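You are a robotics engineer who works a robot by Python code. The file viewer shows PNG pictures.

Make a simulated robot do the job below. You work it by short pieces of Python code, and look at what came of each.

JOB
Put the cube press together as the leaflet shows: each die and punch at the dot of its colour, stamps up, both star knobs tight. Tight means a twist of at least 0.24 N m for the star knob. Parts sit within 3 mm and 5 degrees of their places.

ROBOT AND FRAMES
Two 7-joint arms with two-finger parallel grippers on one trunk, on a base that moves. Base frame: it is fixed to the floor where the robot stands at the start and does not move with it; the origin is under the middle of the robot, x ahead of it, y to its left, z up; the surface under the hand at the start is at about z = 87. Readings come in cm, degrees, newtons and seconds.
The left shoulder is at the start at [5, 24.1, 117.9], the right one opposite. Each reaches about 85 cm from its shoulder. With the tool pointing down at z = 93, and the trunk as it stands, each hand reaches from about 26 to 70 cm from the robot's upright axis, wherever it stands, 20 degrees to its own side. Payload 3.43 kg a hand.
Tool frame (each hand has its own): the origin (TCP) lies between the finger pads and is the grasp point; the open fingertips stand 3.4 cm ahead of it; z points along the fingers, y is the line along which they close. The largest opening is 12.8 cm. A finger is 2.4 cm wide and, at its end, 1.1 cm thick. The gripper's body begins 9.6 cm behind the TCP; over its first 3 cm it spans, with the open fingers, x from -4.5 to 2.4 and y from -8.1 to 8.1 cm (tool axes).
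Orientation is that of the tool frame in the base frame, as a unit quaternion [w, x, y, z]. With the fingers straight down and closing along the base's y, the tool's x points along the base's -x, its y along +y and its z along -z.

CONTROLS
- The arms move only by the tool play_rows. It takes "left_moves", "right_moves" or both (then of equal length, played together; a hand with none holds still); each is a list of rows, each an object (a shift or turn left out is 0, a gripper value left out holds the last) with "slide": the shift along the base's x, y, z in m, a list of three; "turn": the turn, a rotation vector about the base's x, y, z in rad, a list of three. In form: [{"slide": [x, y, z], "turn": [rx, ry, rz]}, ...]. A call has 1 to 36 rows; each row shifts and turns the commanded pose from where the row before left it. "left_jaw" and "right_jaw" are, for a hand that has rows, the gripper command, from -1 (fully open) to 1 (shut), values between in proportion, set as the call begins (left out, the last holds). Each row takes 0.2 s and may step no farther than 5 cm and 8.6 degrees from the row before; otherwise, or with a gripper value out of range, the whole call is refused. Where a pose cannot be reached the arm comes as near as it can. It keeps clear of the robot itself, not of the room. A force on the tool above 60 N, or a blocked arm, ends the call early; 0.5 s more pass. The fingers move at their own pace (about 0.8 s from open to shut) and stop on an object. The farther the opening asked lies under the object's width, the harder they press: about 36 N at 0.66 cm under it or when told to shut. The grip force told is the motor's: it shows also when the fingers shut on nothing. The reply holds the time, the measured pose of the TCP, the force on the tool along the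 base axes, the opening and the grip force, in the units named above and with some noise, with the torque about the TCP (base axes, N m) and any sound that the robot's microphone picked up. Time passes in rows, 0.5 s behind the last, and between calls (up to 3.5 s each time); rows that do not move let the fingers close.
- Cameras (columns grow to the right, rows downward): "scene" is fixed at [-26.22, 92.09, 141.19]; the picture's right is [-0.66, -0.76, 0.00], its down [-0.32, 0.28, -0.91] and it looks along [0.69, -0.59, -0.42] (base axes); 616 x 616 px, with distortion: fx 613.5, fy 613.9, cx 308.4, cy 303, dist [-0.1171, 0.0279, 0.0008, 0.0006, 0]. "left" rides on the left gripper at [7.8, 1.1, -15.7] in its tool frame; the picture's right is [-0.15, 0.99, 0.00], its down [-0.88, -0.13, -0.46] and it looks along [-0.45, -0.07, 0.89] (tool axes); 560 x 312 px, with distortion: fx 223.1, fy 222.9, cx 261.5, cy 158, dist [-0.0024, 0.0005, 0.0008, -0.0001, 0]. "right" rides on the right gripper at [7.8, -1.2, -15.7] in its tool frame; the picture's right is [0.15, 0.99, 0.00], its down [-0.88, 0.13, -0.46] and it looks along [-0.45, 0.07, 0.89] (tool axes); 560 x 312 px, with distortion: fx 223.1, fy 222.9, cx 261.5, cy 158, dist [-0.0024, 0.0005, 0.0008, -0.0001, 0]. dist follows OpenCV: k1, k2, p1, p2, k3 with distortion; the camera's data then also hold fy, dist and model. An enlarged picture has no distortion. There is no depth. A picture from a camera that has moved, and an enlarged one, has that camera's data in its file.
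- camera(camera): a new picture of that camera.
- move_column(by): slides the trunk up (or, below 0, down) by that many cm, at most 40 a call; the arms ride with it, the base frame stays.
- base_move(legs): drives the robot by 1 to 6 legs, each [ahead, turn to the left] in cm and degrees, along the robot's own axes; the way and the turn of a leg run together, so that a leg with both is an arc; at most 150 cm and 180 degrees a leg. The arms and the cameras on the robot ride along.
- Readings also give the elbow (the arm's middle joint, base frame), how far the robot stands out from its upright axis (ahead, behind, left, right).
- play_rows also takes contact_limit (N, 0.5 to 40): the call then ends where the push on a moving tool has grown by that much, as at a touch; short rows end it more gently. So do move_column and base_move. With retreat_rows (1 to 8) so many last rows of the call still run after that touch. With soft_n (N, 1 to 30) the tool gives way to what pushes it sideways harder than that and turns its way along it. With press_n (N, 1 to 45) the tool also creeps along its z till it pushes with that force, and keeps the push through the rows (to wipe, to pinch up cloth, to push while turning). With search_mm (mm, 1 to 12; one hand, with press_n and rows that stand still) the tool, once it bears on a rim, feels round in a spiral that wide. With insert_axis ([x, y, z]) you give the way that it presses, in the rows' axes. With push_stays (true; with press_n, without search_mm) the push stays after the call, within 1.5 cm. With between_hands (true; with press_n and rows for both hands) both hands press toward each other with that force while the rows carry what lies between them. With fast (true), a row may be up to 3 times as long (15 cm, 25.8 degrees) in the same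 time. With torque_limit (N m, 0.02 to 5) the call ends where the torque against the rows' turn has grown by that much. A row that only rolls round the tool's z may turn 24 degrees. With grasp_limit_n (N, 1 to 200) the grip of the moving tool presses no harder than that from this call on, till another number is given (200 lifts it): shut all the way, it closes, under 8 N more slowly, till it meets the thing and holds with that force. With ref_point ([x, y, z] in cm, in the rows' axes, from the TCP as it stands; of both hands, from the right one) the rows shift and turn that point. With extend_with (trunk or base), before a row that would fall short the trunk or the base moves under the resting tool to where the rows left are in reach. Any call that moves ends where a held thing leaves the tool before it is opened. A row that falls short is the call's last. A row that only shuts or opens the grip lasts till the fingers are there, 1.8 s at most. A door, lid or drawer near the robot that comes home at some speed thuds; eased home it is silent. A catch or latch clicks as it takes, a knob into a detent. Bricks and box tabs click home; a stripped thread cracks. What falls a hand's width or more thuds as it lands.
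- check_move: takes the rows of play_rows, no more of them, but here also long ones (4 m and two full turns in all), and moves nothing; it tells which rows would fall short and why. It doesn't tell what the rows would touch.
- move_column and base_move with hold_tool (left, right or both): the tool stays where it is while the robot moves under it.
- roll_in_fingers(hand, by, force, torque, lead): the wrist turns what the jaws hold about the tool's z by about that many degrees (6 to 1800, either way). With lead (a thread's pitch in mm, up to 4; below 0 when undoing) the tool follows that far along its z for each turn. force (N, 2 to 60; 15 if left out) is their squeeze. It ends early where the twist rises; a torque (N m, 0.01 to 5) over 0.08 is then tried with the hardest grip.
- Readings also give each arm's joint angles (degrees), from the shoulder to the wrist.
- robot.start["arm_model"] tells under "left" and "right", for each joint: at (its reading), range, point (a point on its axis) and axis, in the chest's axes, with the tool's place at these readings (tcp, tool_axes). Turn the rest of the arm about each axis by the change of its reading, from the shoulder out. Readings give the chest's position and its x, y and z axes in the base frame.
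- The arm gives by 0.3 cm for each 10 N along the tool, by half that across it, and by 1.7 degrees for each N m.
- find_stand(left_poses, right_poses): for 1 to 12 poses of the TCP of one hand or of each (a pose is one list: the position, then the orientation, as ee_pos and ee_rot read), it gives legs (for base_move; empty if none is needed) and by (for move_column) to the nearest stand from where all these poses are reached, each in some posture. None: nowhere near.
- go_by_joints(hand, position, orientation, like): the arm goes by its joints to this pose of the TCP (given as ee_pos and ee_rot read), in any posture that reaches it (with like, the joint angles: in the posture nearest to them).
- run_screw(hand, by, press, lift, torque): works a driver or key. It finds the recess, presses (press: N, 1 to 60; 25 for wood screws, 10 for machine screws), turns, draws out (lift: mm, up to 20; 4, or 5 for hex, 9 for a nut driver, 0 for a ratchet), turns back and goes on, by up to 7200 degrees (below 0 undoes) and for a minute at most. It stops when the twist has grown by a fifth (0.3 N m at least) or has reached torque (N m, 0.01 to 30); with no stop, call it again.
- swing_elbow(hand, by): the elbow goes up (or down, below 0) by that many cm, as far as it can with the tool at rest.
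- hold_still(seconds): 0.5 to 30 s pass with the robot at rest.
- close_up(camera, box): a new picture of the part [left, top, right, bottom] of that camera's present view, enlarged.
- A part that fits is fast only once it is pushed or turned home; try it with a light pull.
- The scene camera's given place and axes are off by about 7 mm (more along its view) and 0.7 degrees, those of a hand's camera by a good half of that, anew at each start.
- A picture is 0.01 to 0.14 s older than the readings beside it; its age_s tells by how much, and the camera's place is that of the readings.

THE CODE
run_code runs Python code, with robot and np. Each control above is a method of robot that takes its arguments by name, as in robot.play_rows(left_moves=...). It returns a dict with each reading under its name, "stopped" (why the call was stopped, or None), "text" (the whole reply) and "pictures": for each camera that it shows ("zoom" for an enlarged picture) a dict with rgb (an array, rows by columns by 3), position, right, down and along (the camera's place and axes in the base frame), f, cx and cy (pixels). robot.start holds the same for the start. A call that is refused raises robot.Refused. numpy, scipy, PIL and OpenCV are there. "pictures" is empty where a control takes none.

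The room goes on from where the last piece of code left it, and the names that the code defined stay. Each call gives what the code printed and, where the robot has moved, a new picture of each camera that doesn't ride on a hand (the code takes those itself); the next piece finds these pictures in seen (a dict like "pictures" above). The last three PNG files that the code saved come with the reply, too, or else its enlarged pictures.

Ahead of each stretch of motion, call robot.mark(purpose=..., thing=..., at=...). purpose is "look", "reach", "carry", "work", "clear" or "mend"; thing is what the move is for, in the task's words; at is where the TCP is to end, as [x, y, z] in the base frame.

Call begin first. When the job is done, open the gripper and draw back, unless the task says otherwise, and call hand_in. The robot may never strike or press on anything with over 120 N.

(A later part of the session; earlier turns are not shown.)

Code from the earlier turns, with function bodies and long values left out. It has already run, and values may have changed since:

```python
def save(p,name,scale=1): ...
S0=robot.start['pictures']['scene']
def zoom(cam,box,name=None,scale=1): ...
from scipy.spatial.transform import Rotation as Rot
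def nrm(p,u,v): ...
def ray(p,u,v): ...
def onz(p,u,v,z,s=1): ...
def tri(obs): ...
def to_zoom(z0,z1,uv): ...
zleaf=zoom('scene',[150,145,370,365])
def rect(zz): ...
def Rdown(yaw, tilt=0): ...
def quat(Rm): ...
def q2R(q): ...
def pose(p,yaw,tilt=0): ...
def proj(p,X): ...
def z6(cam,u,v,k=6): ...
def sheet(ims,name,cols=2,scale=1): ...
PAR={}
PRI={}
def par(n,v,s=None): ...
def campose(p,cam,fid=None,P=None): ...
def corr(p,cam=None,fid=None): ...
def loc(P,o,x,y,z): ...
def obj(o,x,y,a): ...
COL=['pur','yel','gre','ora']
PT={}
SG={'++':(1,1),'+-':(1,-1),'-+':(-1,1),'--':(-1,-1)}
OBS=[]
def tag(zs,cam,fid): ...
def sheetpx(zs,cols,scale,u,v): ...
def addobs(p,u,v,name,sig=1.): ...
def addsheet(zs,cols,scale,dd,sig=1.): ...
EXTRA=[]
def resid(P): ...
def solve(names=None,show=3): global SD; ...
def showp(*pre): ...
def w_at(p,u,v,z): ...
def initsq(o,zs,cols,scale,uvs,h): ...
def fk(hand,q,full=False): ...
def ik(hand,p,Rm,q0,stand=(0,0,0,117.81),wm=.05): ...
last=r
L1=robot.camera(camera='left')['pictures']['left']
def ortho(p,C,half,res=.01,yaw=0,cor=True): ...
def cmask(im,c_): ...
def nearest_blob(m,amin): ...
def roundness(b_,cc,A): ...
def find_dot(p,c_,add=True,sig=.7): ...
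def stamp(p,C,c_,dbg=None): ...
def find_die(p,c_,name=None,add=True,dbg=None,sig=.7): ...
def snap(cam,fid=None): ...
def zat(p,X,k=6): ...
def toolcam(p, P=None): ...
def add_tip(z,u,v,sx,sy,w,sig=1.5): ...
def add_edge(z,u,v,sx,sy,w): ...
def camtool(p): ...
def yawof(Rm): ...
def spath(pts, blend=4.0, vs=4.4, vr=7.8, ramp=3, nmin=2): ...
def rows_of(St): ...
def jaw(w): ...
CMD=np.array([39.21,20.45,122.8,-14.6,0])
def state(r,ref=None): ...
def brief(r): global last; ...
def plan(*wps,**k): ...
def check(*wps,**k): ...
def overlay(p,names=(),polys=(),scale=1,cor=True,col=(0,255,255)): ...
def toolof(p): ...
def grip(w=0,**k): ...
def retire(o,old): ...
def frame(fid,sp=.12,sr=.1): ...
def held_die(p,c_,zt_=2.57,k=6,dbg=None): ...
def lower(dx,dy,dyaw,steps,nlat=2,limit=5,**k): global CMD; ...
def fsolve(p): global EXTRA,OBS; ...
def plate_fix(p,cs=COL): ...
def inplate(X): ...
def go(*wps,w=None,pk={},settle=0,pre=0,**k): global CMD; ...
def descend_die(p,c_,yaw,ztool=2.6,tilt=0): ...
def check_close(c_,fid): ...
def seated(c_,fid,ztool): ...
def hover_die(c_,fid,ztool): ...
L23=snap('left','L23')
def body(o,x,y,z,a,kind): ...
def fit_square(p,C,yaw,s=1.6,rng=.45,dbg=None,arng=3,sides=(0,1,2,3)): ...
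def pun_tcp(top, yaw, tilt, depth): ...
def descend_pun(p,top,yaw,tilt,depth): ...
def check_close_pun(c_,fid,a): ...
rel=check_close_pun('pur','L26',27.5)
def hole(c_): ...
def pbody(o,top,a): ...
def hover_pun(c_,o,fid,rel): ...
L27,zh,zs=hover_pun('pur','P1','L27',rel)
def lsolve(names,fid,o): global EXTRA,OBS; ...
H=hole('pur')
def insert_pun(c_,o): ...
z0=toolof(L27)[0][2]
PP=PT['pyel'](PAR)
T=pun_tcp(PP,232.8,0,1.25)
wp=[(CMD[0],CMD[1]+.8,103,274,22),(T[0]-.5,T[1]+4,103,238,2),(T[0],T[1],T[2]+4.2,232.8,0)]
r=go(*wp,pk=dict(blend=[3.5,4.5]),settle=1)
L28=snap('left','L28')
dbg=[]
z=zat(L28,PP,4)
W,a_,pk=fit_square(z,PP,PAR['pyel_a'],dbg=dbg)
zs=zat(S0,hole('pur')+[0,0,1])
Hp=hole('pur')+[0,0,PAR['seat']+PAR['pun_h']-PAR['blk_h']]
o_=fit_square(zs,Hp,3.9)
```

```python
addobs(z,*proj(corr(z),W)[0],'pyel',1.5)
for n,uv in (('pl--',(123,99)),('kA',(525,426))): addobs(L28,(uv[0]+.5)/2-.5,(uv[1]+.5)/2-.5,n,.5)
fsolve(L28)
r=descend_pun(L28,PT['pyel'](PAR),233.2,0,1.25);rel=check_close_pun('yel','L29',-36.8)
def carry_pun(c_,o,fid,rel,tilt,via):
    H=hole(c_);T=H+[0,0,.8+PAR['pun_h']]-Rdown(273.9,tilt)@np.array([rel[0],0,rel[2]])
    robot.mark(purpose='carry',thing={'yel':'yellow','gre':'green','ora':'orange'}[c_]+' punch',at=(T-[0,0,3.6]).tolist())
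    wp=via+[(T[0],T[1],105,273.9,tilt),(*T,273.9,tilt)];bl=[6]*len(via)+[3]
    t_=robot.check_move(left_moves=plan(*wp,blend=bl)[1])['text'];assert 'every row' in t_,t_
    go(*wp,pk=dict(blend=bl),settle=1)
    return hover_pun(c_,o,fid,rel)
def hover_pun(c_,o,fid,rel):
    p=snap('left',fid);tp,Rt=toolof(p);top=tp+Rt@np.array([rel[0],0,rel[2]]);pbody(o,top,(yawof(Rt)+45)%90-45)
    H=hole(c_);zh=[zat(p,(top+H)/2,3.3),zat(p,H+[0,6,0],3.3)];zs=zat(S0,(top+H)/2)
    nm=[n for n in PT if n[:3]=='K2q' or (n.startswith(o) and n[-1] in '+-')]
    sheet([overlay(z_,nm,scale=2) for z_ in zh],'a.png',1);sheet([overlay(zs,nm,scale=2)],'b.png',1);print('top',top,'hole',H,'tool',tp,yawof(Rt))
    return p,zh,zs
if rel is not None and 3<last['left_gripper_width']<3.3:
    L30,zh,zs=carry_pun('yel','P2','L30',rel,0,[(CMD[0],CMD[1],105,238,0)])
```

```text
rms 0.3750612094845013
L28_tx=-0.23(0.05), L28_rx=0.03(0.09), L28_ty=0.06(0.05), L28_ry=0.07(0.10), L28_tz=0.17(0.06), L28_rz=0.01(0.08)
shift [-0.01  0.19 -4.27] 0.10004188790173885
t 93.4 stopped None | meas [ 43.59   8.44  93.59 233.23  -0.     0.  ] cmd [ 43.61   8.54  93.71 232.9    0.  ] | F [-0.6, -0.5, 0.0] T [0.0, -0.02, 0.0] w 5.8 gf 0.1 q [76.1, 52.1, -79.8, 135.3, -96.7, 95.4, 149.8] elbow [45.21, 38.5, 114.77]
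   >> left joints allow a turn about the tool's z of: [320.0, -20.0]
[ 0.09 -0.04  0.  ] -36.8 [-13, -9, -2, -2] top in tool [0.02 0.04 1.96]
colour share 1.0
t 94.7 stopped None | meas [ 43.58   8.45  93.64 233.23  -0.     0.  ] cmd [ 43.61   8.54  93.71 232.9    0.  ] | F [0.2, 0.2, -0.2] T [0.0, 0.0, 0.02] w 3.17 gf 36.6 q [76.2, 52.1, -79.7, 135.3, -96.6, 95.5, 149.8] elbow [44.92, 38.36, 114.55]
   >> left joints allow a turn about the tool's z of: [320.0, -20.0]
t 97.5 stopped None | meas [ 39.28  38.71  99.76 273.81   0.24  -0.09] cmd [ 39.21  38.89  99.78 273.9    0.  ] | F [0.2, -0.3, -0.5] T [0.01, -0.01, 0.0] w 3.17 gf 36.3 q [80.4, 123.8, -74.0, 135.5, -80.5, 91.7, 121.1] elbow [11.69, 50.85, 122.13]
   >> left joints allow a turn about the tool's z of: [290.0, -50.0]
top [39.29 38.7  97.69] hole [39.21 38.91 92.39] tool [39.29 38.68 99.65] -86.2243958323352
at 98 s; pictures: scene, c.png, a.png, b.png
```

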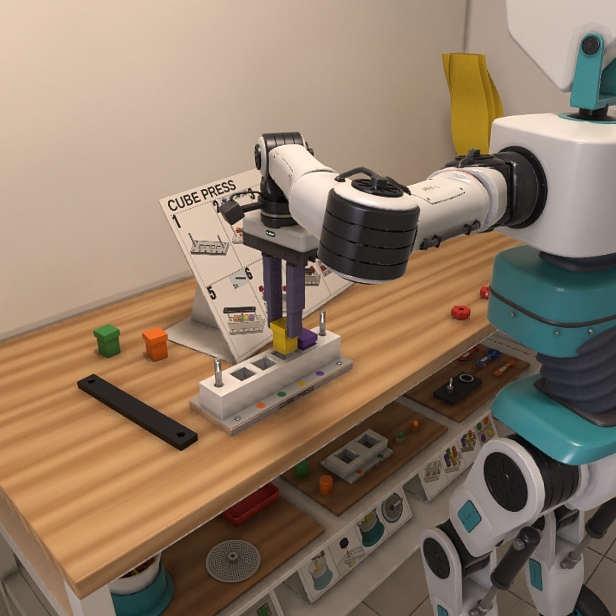

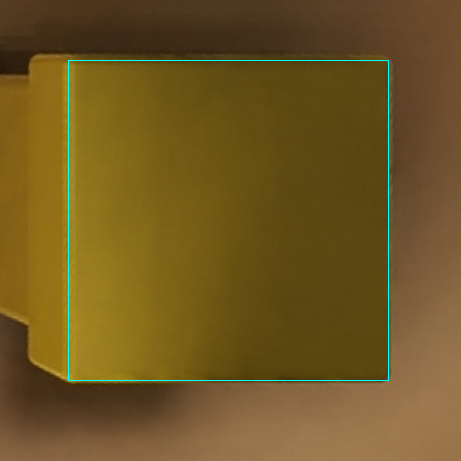

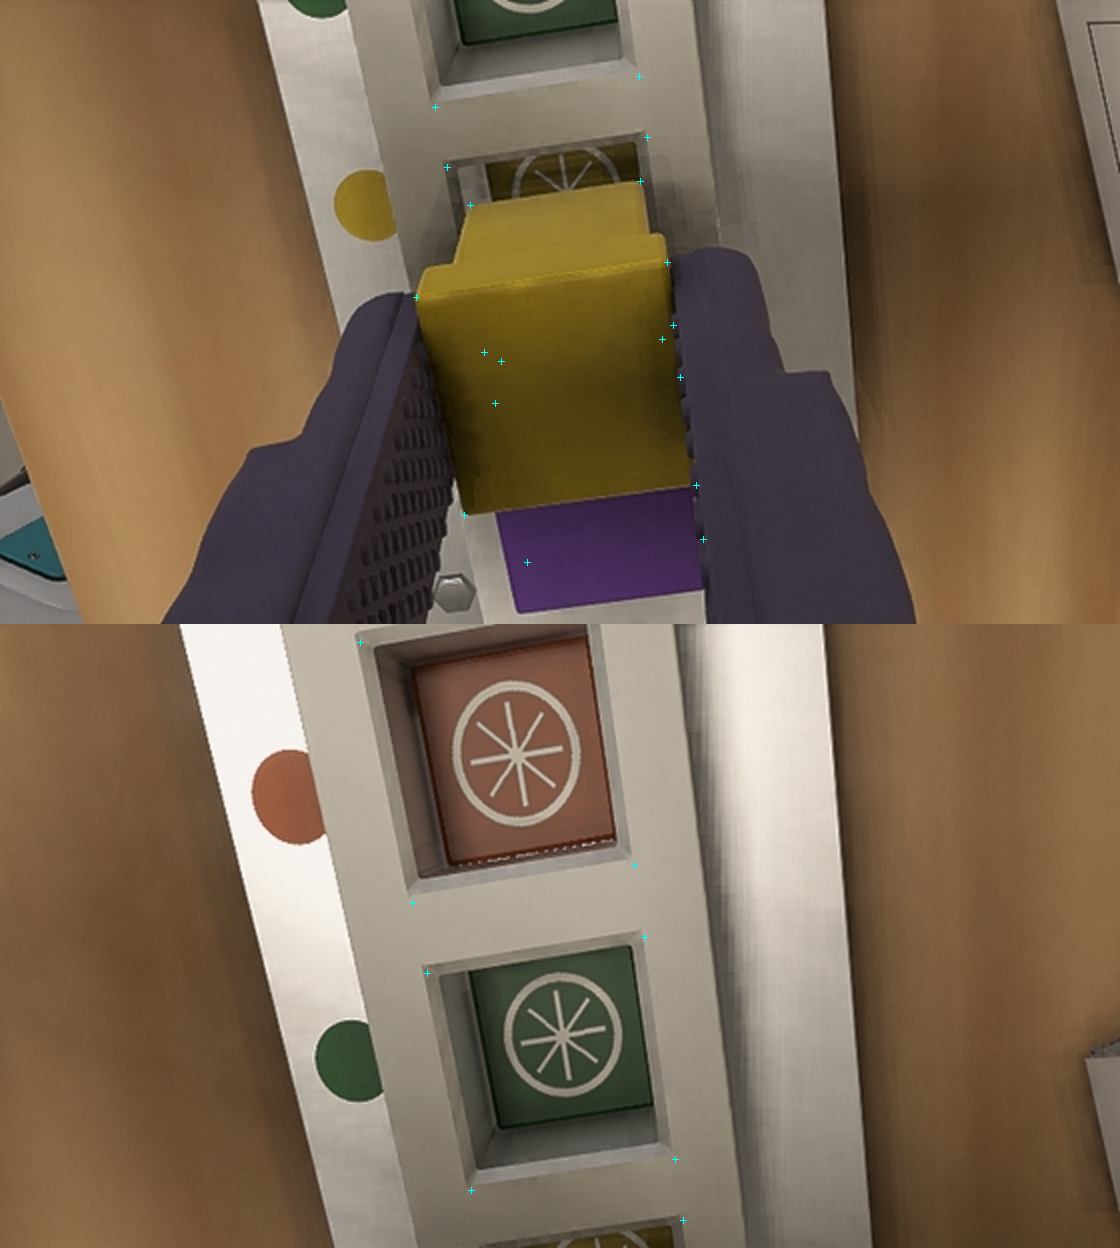

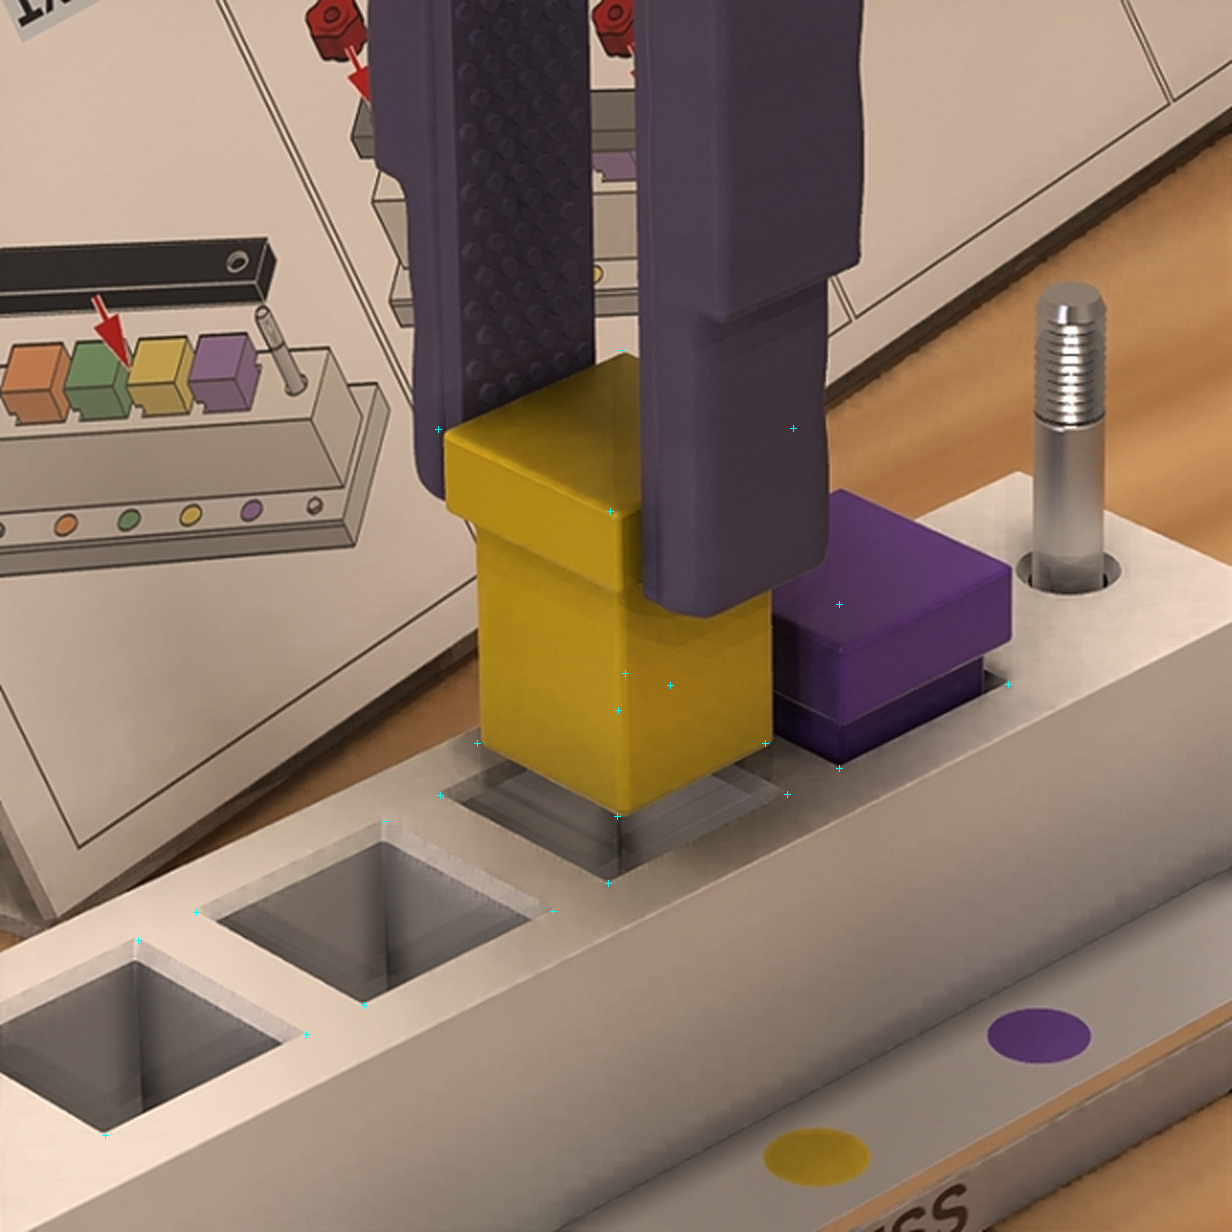

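```python
addsheet(zh,1,2,[('P2-+',(416,298)),('P2++',(668,262)),('P2--',(464,516)),('P2b-+',(470,205)),('P2b++',(642,181)),('K2q2-+',(433,100)),('K2q2--',(637,70)),('K2q1++',(443,161)),('K2q1+-',(645,131)),('K2q3++',(354,633)),('K2q3-+',(408,894)),('K2q2++',(422,966)),('K2q2+-',(643,931)),('sora',(517,754)),('sgre',(562,1035)),('B--',(454,591))])
addsheet([zs],1,2,[('P2++',(444,434)),('P2-+',(615,516)),('P2+-',(625,353)),('P2b++',(482,744)),('P2b-+',(623,818)),('P2b--',(772,743))])
lsolve([],'L30','P2')
H=hole('yel');print('bottom',inplate(PT['P2b'](PAR)-H),'top',inplate(PT['P2'](PAR)-H))
z0=toolof(L30)[0][2]
r=insert_pun('yel','P2');print('dropped',z0-r['left_ee_pos'][2])
zs=zat(S0,H+[0,0,1]);save(zs,'b.png',1.5)
```

```text
rms 0.6195368343752211
L30_tx=0.04(0.04), L30_rx=-0.07(0.09), L30_ty=-0.07(0.04), L30_ry=0.02(0.09), L30_tz=-0.04(0.04), L30_rz=-0.01(0.08)
P2_x=39.32(0.02), P2_y=38.59(0.02), P2_z=97.60(0.02), P2_a=3.90(0.27), P2_p=-0.10(0.24), P2_r=-0.24(0.21)
bottom [ 0.09 -0.35  0.57] top [ 0.09 -0.33  5.21]
shift [-0.12  0.33] gap 0.5701425979332981 drop 3.39910550996062
t 101.1 stopped None | meas [ 39.14  39.09  96.33 274.13   0.01   0.16] cmd [ 39.1   39.22  96.03 273.94   0.  ] | F [1.8, -1.6, 5.1] T [-0.1, -0.01, -0.05] w 3.17 gf 36.2 q [78.2, 124.6, -81.0, 136.0, -85.9, 84.6, 120.4] elbow [11.21, 50.52, 122.55]
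   >> left joints allow a turn about the tool's z of: [290.0, -50.0]
dropped 3.28780585542016
at 101 s; pictures: scene, b.png
```

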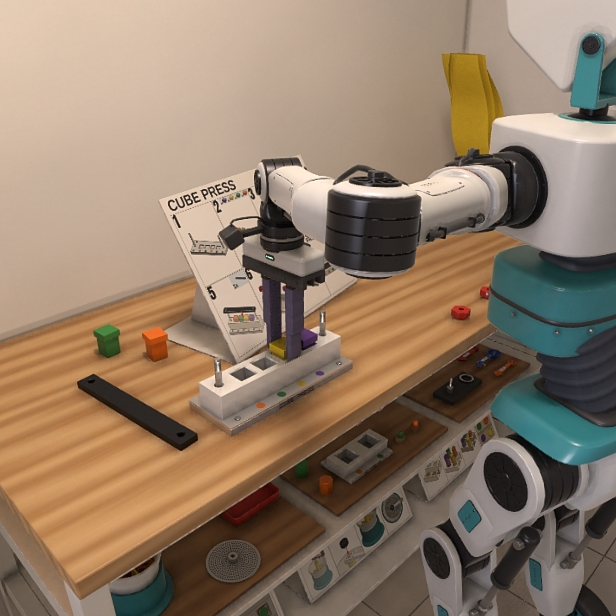

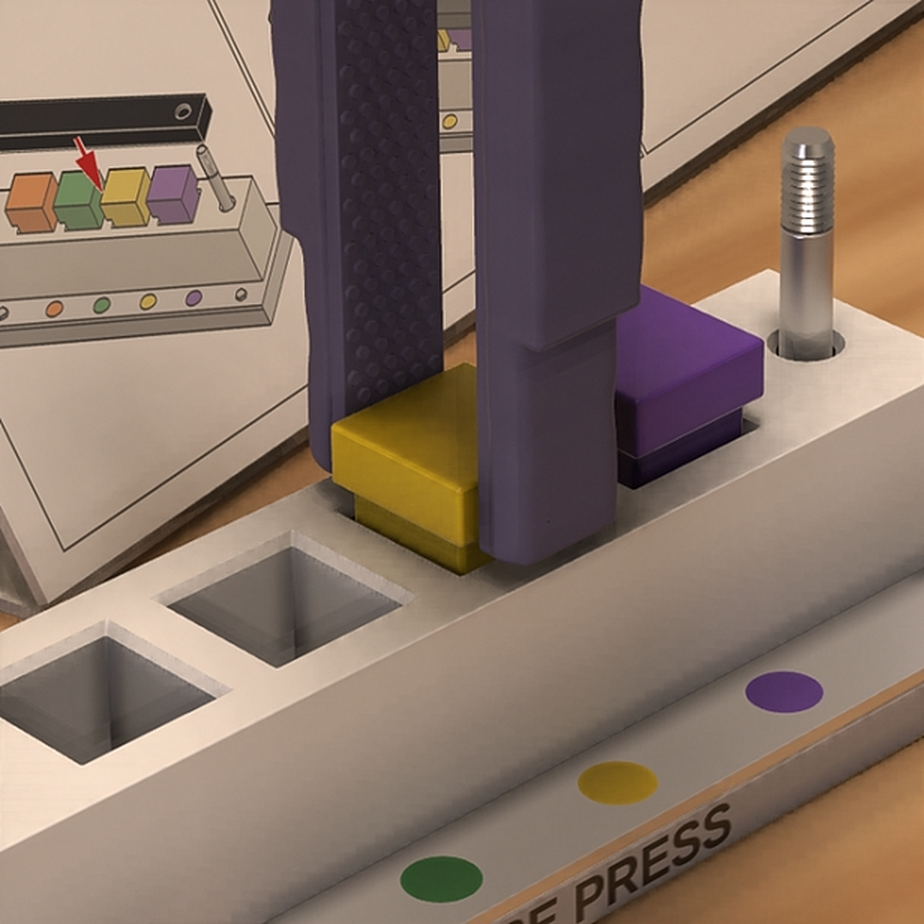

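```python
print('leaflet top left',tri([(corr(L1),982,405,2),(corr(zleaf),25,155,1)]),'bottom',w_at(L23,653/2,195/2,PAR['zt']+.4))
PP=PT['pgre'](PAR);T=pun_tcp(PP,280.2,0,1.25);print(PP,PAR['pgre_a'],T)
wp=[(CMD[0],CMD[1],102.5,274,0),(46,57.5,103,277,0),(T[0]-1,T[1]+.2,101,280.2,0),(T[0],T[1],T[2]+4.2,280.2,0)]
t_=robot.check_move(left_moves=plan(*wp,(*T,280.2,0),blend=[3.5,8,3,1])[1])['text'];print(t_);assert 'every row' in t_
robot.mark(purpose='clear',thing='yellow punch',at=[CMD[0],CMD[1],102.5])
r=grip(5.8)
robot.mark(purpose='reach',thing='green punch',at=T.tolist())
r=go(*wp,pk=dict(blend=[3.5,8,3]),settle=1)
L31=snap('left','L31');save(L31,'L.png',2);print(camtool(L31)[0])
dbg=[];z=zat(L31,PP,4);W,a_,pk=fit_square(z,PP,PAR['pgre_a'],dbg=dbg);print(W-PP,a_,pk)
zo=zat(L31,PT['pora'](PAR),4);Wo,ao,pk=fit_square(zo,PT['pora'](PAR),PAR['pora_a'],dbg=dbg);print(Wo-PT['pora'](PAR),ao,pk);sheet(dbg,'c.png',2)
zs=zat(S0,hole('yel')+[0,0,1]);save(zs,'b.png',1.2);Hp=hole('yel')+[0,0,PAR['seat']+PAR['pun_h']-PAR['blk_h']];o_=fit_square(zs,Hp,3.9);print(o_[0]-Hp,o_[1:])
```

```text
leaflet top left (array([ 62.68,  45.79, 113.47]), array([0.07, 0.07])) bottom [48.32 41.62 87.4 ]
[66.67 56.24 91.64] 10.176024405159469 [66.67 56.24 93.78]
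every row is in reach
t 102.3 stopped None | meas [ 39.14  39.09  96.33 274.13   0.01   0.16] cmd [ 39.1   39.22  96.03 273.94   0.  ] | F [0.1, -0.5, 0.0] T [-0.02, 0.0, -0.01] w 5.79 gf 0.1 q [78.2, 124.6, -80.9, 136.1, -85.9, 84.7, 120.5] elbow [11.21, 50.52, 122.55]
   >> left joints allow a turn about the tool's z of: [290.0, -50.0]
t 105.5 stopped None | meas [ 66.58  56.18  97.9  280.23   0.06  -0.25] cmd [ 66.67  56.24  97.98 280.2    0.  ] | F [-0.7, 0.1, -0.8] T [-0.02, 0.0, 0.0] w 5.79 gf 0.0 q [78.7, 69.5, -60.8, 39.5, -107.0, 98.8, 82.5] elbow [39.01, 45.41, 117.32]
   >> left joints allow a turn about the tool's z of: [250.0, -90.0]
[66.72 56.03 97.87]
[0.11 0.02 0.  ] 10.176024405159469 [-13, -9, -1, 1]
[0.23 0.15 0.  ] -5.884041381953409 [-42, 34, -12, -36]
[-0.    0.01  0.  ] (np.float64(4.4), [0, 18, -18, -1])
at 106 s; pictures: scene, L.png, c.png, b.png
```

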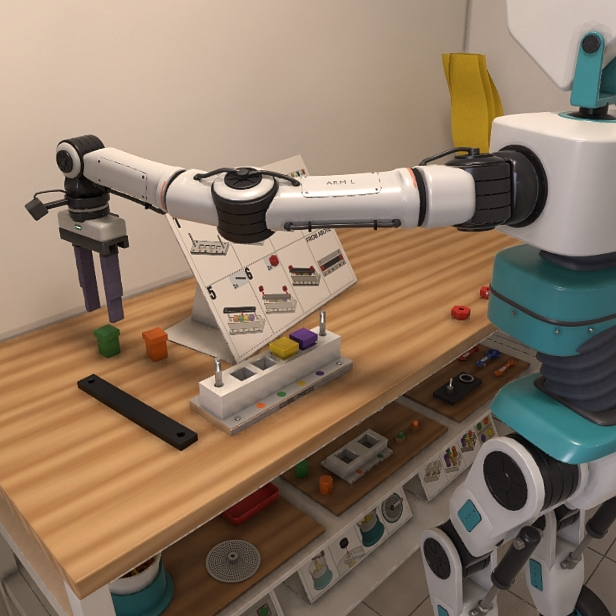

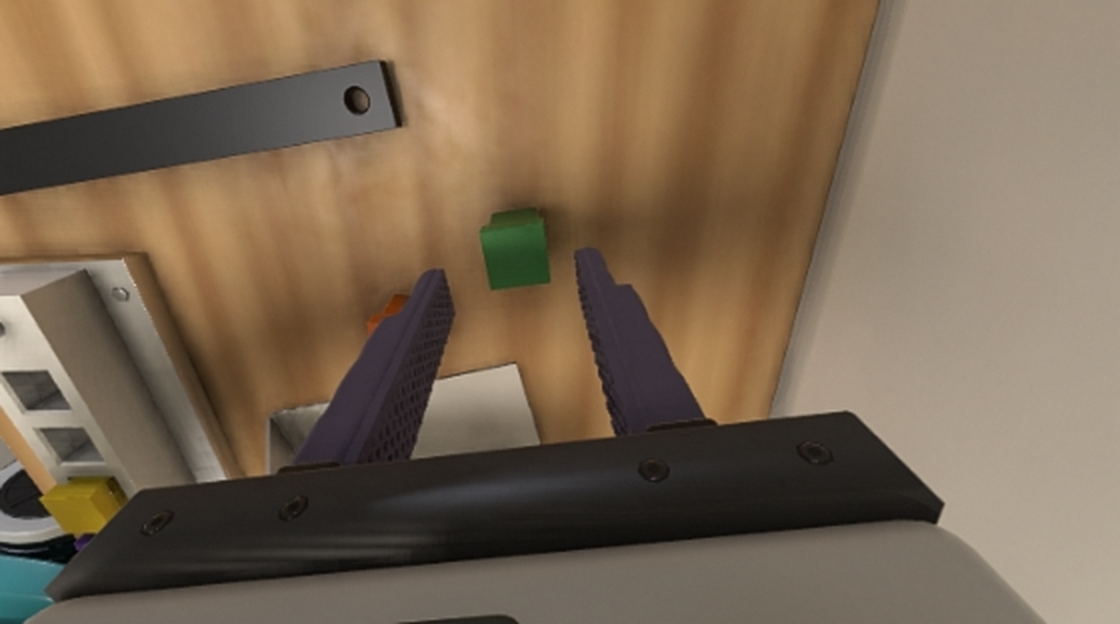

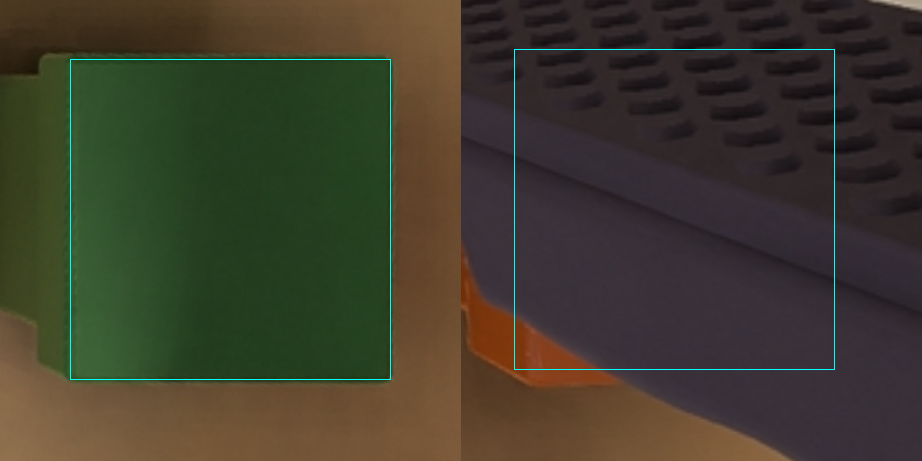

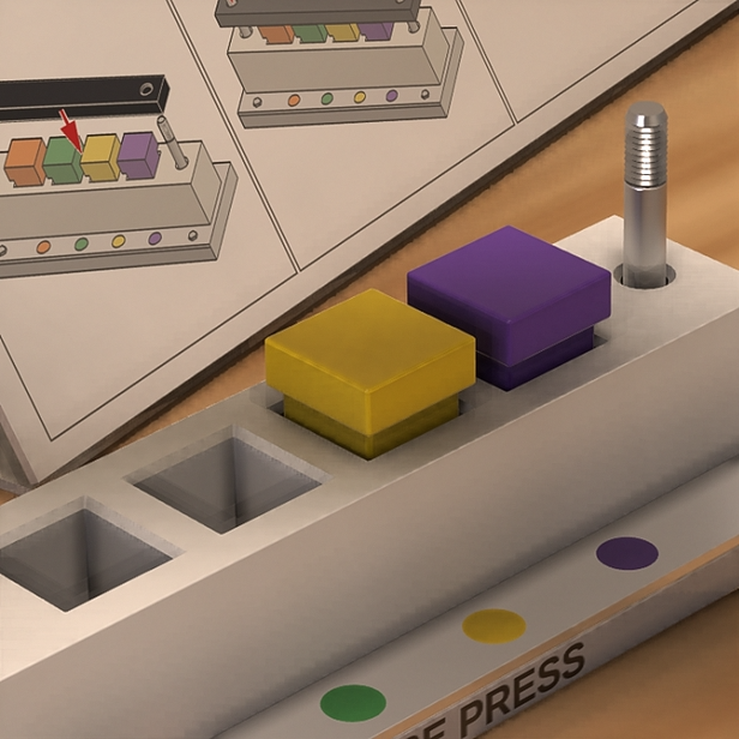

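```python
addobs(z,*proj(corr(z),W)[0],'pgre',1.5)
for n,uv in (('barh+',(356,100)),('pl++',(124,260)),('B++',(120,293))): addobs(L31,(uv[0]+.5)/2-.5,(uv[1]+.5)/2-.5,n,.5)
fsolve(L31)
r=descend_pun(L31,PT['pgre'](PAR),280.2,0,1.2);rel=check_close_pun('gre','L32',10.2)
if rel is not None and 3<last['left_gripper_width']<3.3:
    L33,zh,zs=carry_pun('gre','P3','L33',rel,0,[(CMD[0],CMD[1]+.3,103,280,0),(47,57,105,277,0)])
```

```text
rms 0.6479713527576035
L31_tx=-0.07(0.05), L31_rx=-0.03(0.09), L31_ty=-0.00(0.05), L31_ry=0.07(0.10), L31_tz=0.08(0.07), L31_rz=0.01(0.08)
shift [ 0.04  0.21 -4.12] 0.03515822969177407
t 106.7 stopped None | meas [ 66.63  56.15  93.91 280.23  -0.01  -0.16] cmd [ 66.71  56.45  93.86 280.24   0.  ] | F [-0.2, 0.7, 0.4] T [-0.01, 0.02, 0.0] w 5.79 gf 0.0 q [72.6, 69.4, -60.8, 38.8, -103.8, 93.4, 82.3] elbow [38.78, 45.42, 116.4]
   >> left joints allow a turn about the tool's z of: [250.0, -90.0]
[0.02 0.08 0.  ] 10.2 [-8, -2, 0, -7] top in tool [-0.03  0.01  2.26]
colour share 1.0
t 107.9 stopped None | meas [ 66.64  56.13  93.91 280.23  -0.01  -0.16] cmd [ 66.71  56.45  93.86 280.24   0.  ] | F [-0.2, -0.3, -0.4] T [0.02, 0.03, 0.0] w 3.18 gf 36.2 q [72.6, 69.4, -60.8, 38.9, -103.8, 93.4, 82.3] elbow [38.78, 45.42, 116.4]
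   >> left joints allow a turn about the tool's z of: [250.0, -90.0]
t 110.9 stopped None | meas [ 38.87  43.19 100.05 274.13   0.16  -0.17] cmd [ 38.92  43.12 100.09 273.9    0.  ] | F [0.6, -0.3, -0.1] T [0.0, -0.02, -0.02] w 3.18 gf 35.7 q [78.0, 128.2, -73.5, 129.3, -79.8, 90.7, 110.9] elbow [9.85, 49.76, 123.17]
   >> left joints allow a turn about the tool's z of: [280.0, -60.0]
top [38.82 43.01 97.68] hole [38.92 43.09 92.39] tool [38.83 43.04 99.94] -85.97738613094144
at 111 s; pictures: scene, c.png, a.png, b.png
```

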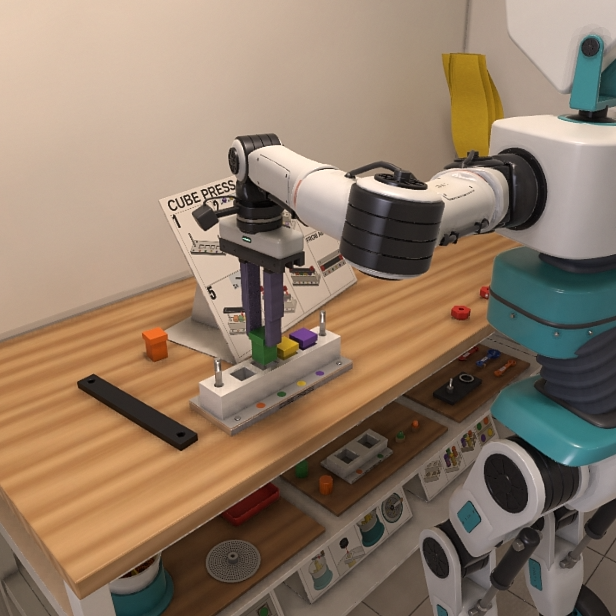

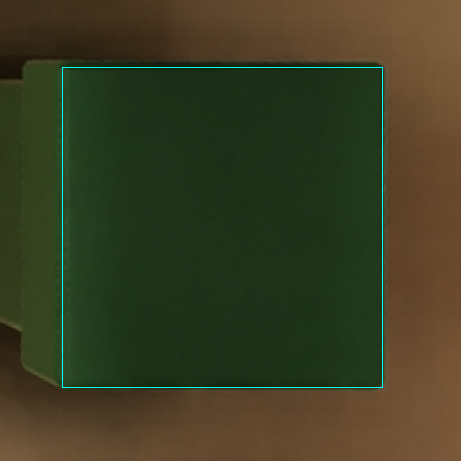

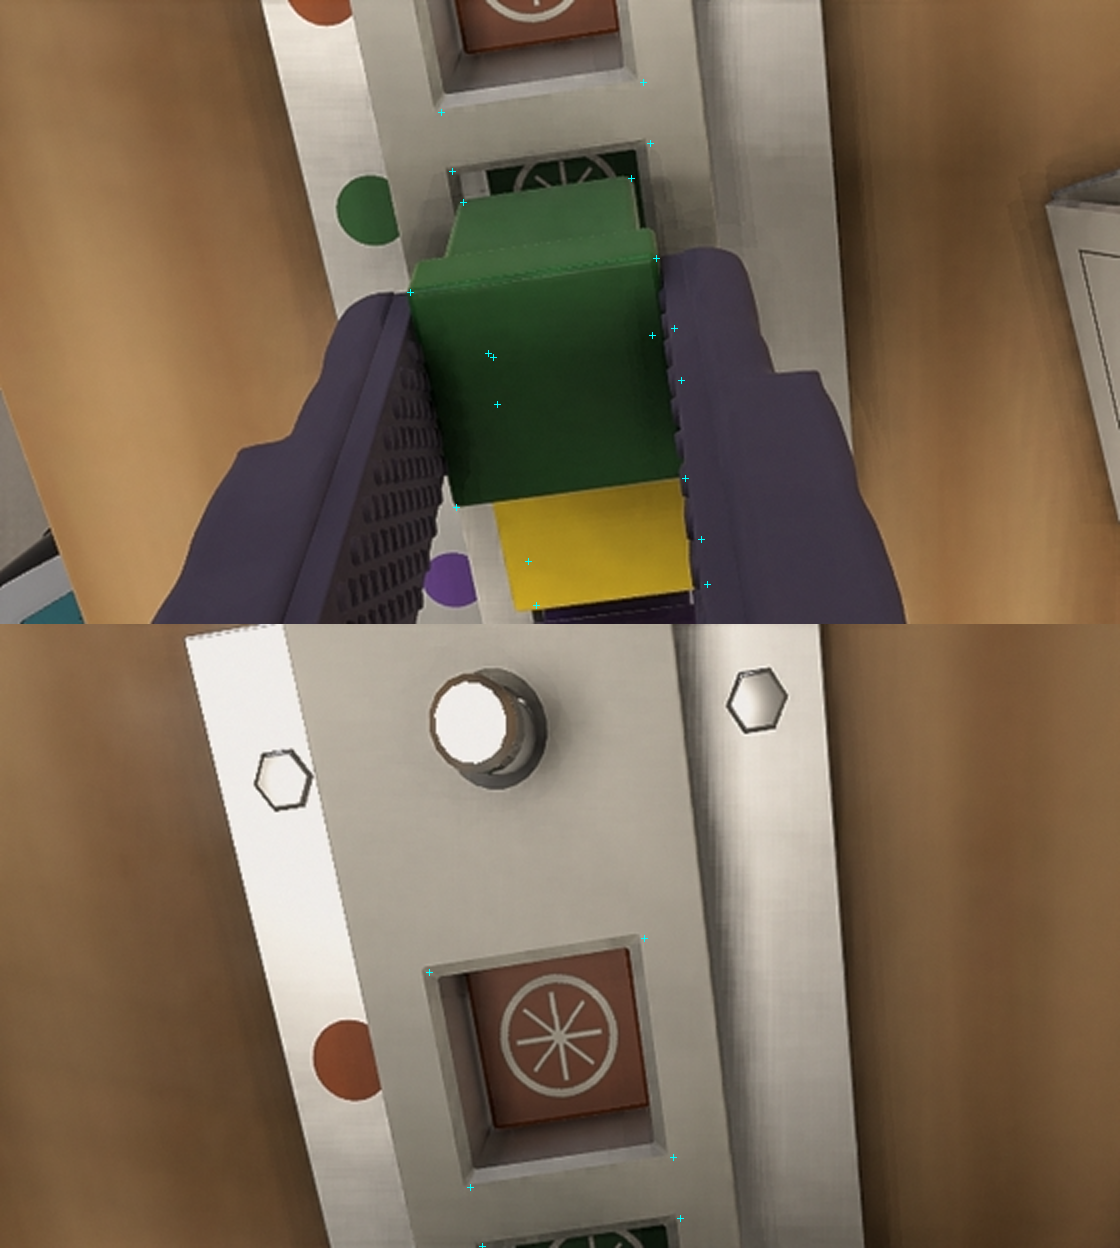

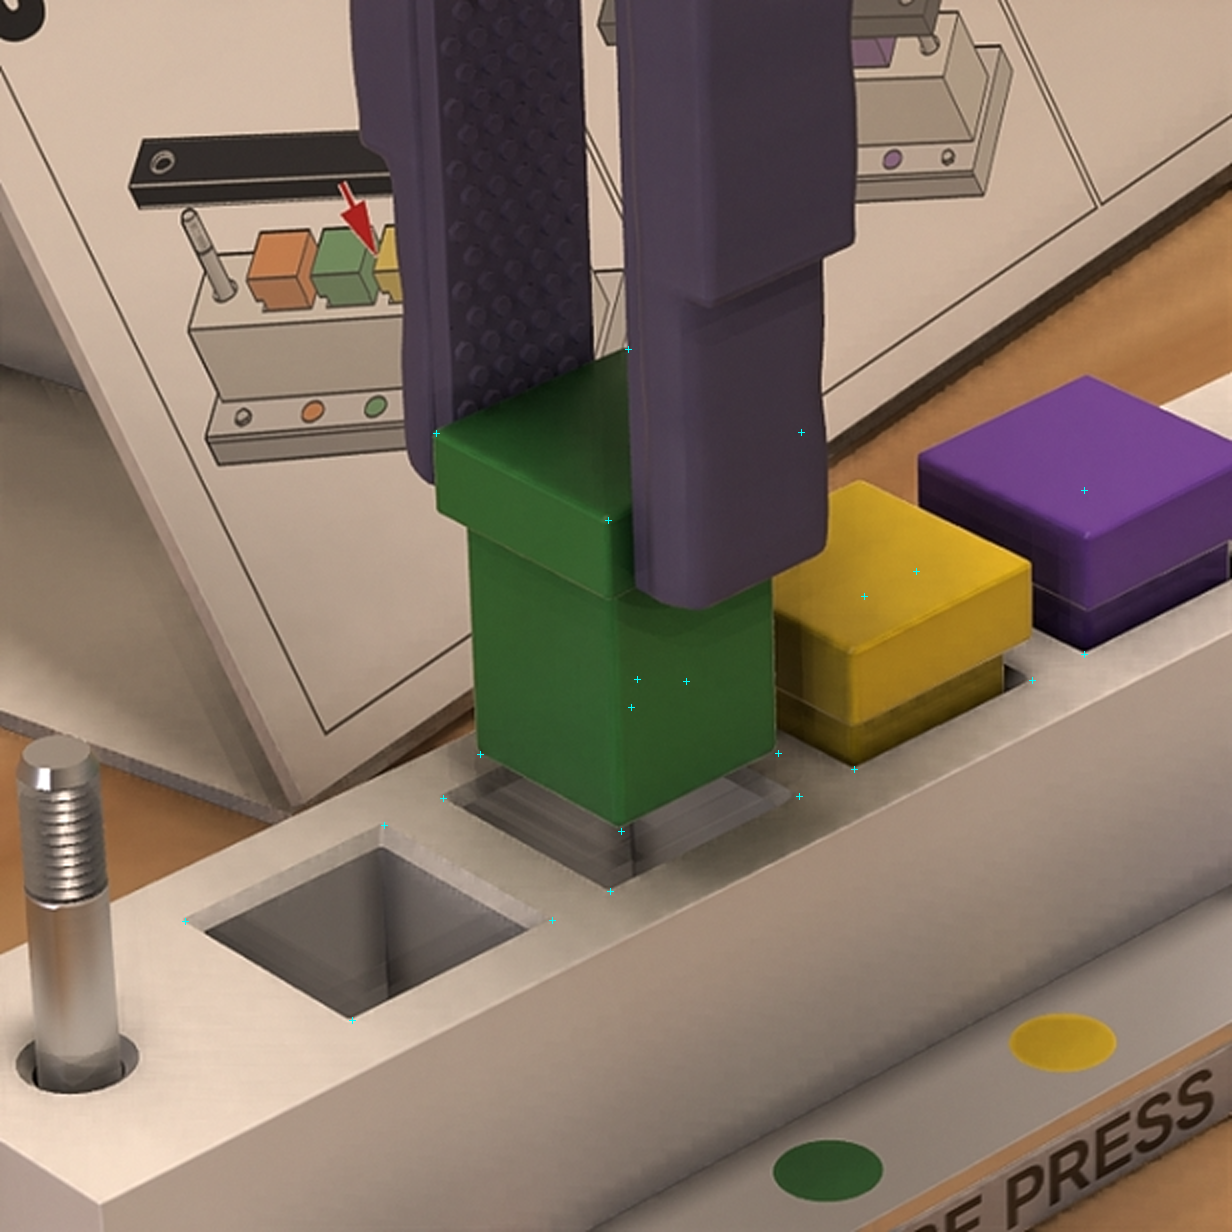

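```python
addsheet(zh,1,2,[('P3-+',(410,292)),('P3++',(657,257)),('P3--',(456,506)),('P3b-+',(463,202)),('P3b++',(633,177)),('K2q3-+',(437,110)),('K2q3--',(639,80)),('K2q2++',(446,168)),('K2q2+-',(646,139)),('K2q3++',(422,968)),('K2q3+-',(641,933)),('sora',(559,1035)),('B-+',(283,779)),('B++',(757,699)),('post+',(471,722))])
addsheet([zs],1,2,[('P3++',(435,433)),('P3-+',(606,520)),('P3b++',(476,751)),('P3b-+',(619,828)),('P3b--',(777,750))])
lsolve([],'L33','P3')
H=hole('gre');print('bottom',inplate(PT['P3b'](PAR)-H),'top',inplate(PT['P3'](PAR)-H))
z0=toolof(L33)[0][2]
r=insert_pun('gre','P3');print('dropped',z0-r['left_ee_pos'][2])
zs=zat(S0,H+[0,0,1]);save(zs,'b.png',1.5)
```

```text
rms 0.6313536974118665
L33_tx=0.04(0.04), L33_rx=-0.04(0.09), L33_ty=-0.02(0.04), L33_ry=-0.02(0.09), L33_tz=0.01(0.04), L33_rz=0.07(0.09)
P3_x=38.88(0.02), P3_y=42.98(0.02), P3_z=97.67(0.02), P3_a=4.15(0.31), P3_p=-0.25(0.24), P3_r=-0.09(0.21)
bottom [-0.03 -0.11  0.64] top [-0.05 -0.1   5.28]
shift [0.03 0.11] gap 0.6447100702964406 drop 3.4736586197789734
t 115.2 stopped stopped in row 17 (left hand): the force on the tool changed by as much as was asked; the commanded pose now lies on the row's line, as far along as the tool got | meas [ 38.92  43.16  96.53 274.13  -0.     0.  ] cmd [ 38.95  43.23  96.27 273.7    0.  ] | F [0.2, -0.2, 1.7] T [-0.01, 0.02, -0.01] w 3.18 gf 36.4 q [77.9, 127.8, -81.2, 130.0, -84.8, 84.7, 111.1] elbow [9.73, 49.87, 122.8]
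   >> left joints allow a turn about the tool's z of: [280.0, -60.0] | stopped in row 17 (left hand): the force on the tool changed by as much as was asked; the commanded pose now lies on the row's line, as far along as the tool got
dropped 3.4289893828238434
at 115 s; pictures: scene, b.png
```

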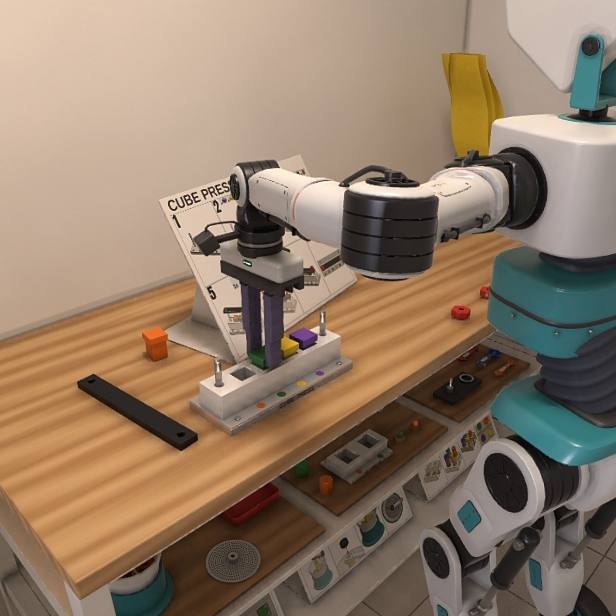

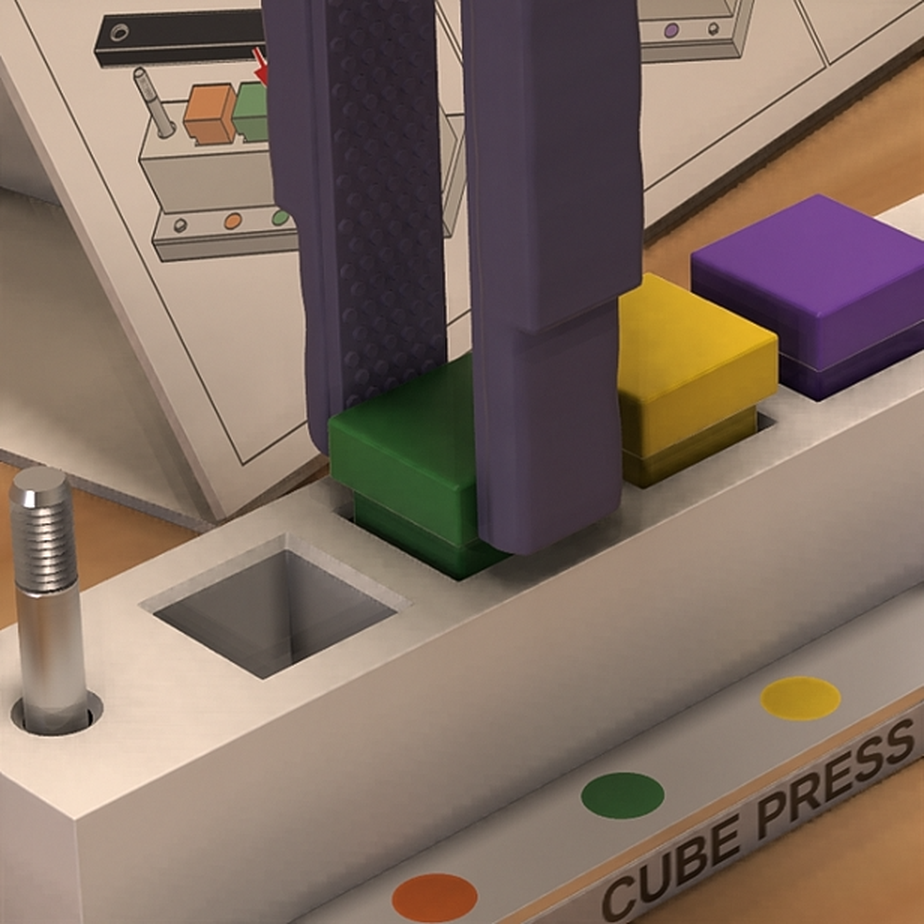

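```python
CMD[:3]=[38.95,43.2,96.53]
PP=PT['pora'](PAR);T=pun_tcp(PP,267.2,12,1.15);print(PP,PAR['pora_a'],T)
wp=[(CMD[0],CMD[1],102.5,273.7,0),(46,54,103,270,9),(T[0]-1,T[1]+1.2,101,267.2,12),(T[0],T[1],T[2]+4.2,267.2,12)]
t_=robot.check_move(left_moves=plan(*wp,(*T,267.2,12),blend=[3.5,6,3,1])[1])['text'];print(t_);assert 'every row' in t_
robot.mark(purpose='clear',thing='green punch',at=[CMD[0],CMD[1],102.5])
r=grip(5.8)
robot.mark(purpose='reach',thing='orange punch',at=T.tolist())
r=go(*wp,pk=dict(blend=[3.5,6,3]),settle=1)
L34=snap('left','L34');save(L34,'L.png',2);print(camtool(L34)[0])
dbg=[];z=zat(L34,PP,4);W,a_,pk=fit_square(z,PP,PAR['pora_a'],dbg=dbg);print(W-PP,a_,pk);sheet(dbg,'c.png',1)
zs=zat(S0,hole('gre')+[0,0,1]);save(zs,'b.png',1.2);Hp=hole('gre')+[0,0,PAR['seat']+PAR['pun_h']-PAR['blk_h']];o_=fit_square(zs,Hp,3.9);print(o_[0]-Hp,o_[1:])
```

```text
[59.99 50.43 91.64] -2.8840413819534096 [60.02 51.   93.8 ]
every row is in reach
t 116.0 stopped None | meas [ 38.91  43.16  96.53 274.13  -0.     0.  ] cmd [ 38.95  43.2   96.53 273.7    0.  ] | F [0.2, -0.2, 0.5] T [0.0, 0.02, -0.03] w 5.76 gf 0.1 q [78.0, 127.9, -81.3, 130.0, -84.8, 84.7, 111.1] elbow [9.73, 49.87, 122.8]
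   >> left joints allow a turn about the tool's z of: [280.0, -60.0]
t 118.4 stopped None | meas [ 59.81  50.85  97.82 267.22  12.1   -0.11] cmd [ 60.02  51.    98.   267.2   12.  ] | F [-0.5, 0.5, 0.5] T [0.04, -0.04, -0.01] w 5.76 gf 0.1 q [70.0, 87.5, -64.3, 65.8, -81.2, 97.0, 81.0] elbow [30.76, 50.13, 118.71]
   >> left joints allow a turn about the tool's z of: [250.0, -90.0]
[59.72 50.78 97.79]
[-0.1   0.03  0.  ] -3.3840413819534096 [4, 10, -10, -1]
[ 0.05 -0.08  0.  ] (np.float64(4.4), [-5, 7, -6, 9])
at 118 s; pictures: scene, L.png, c.png, b.png
```

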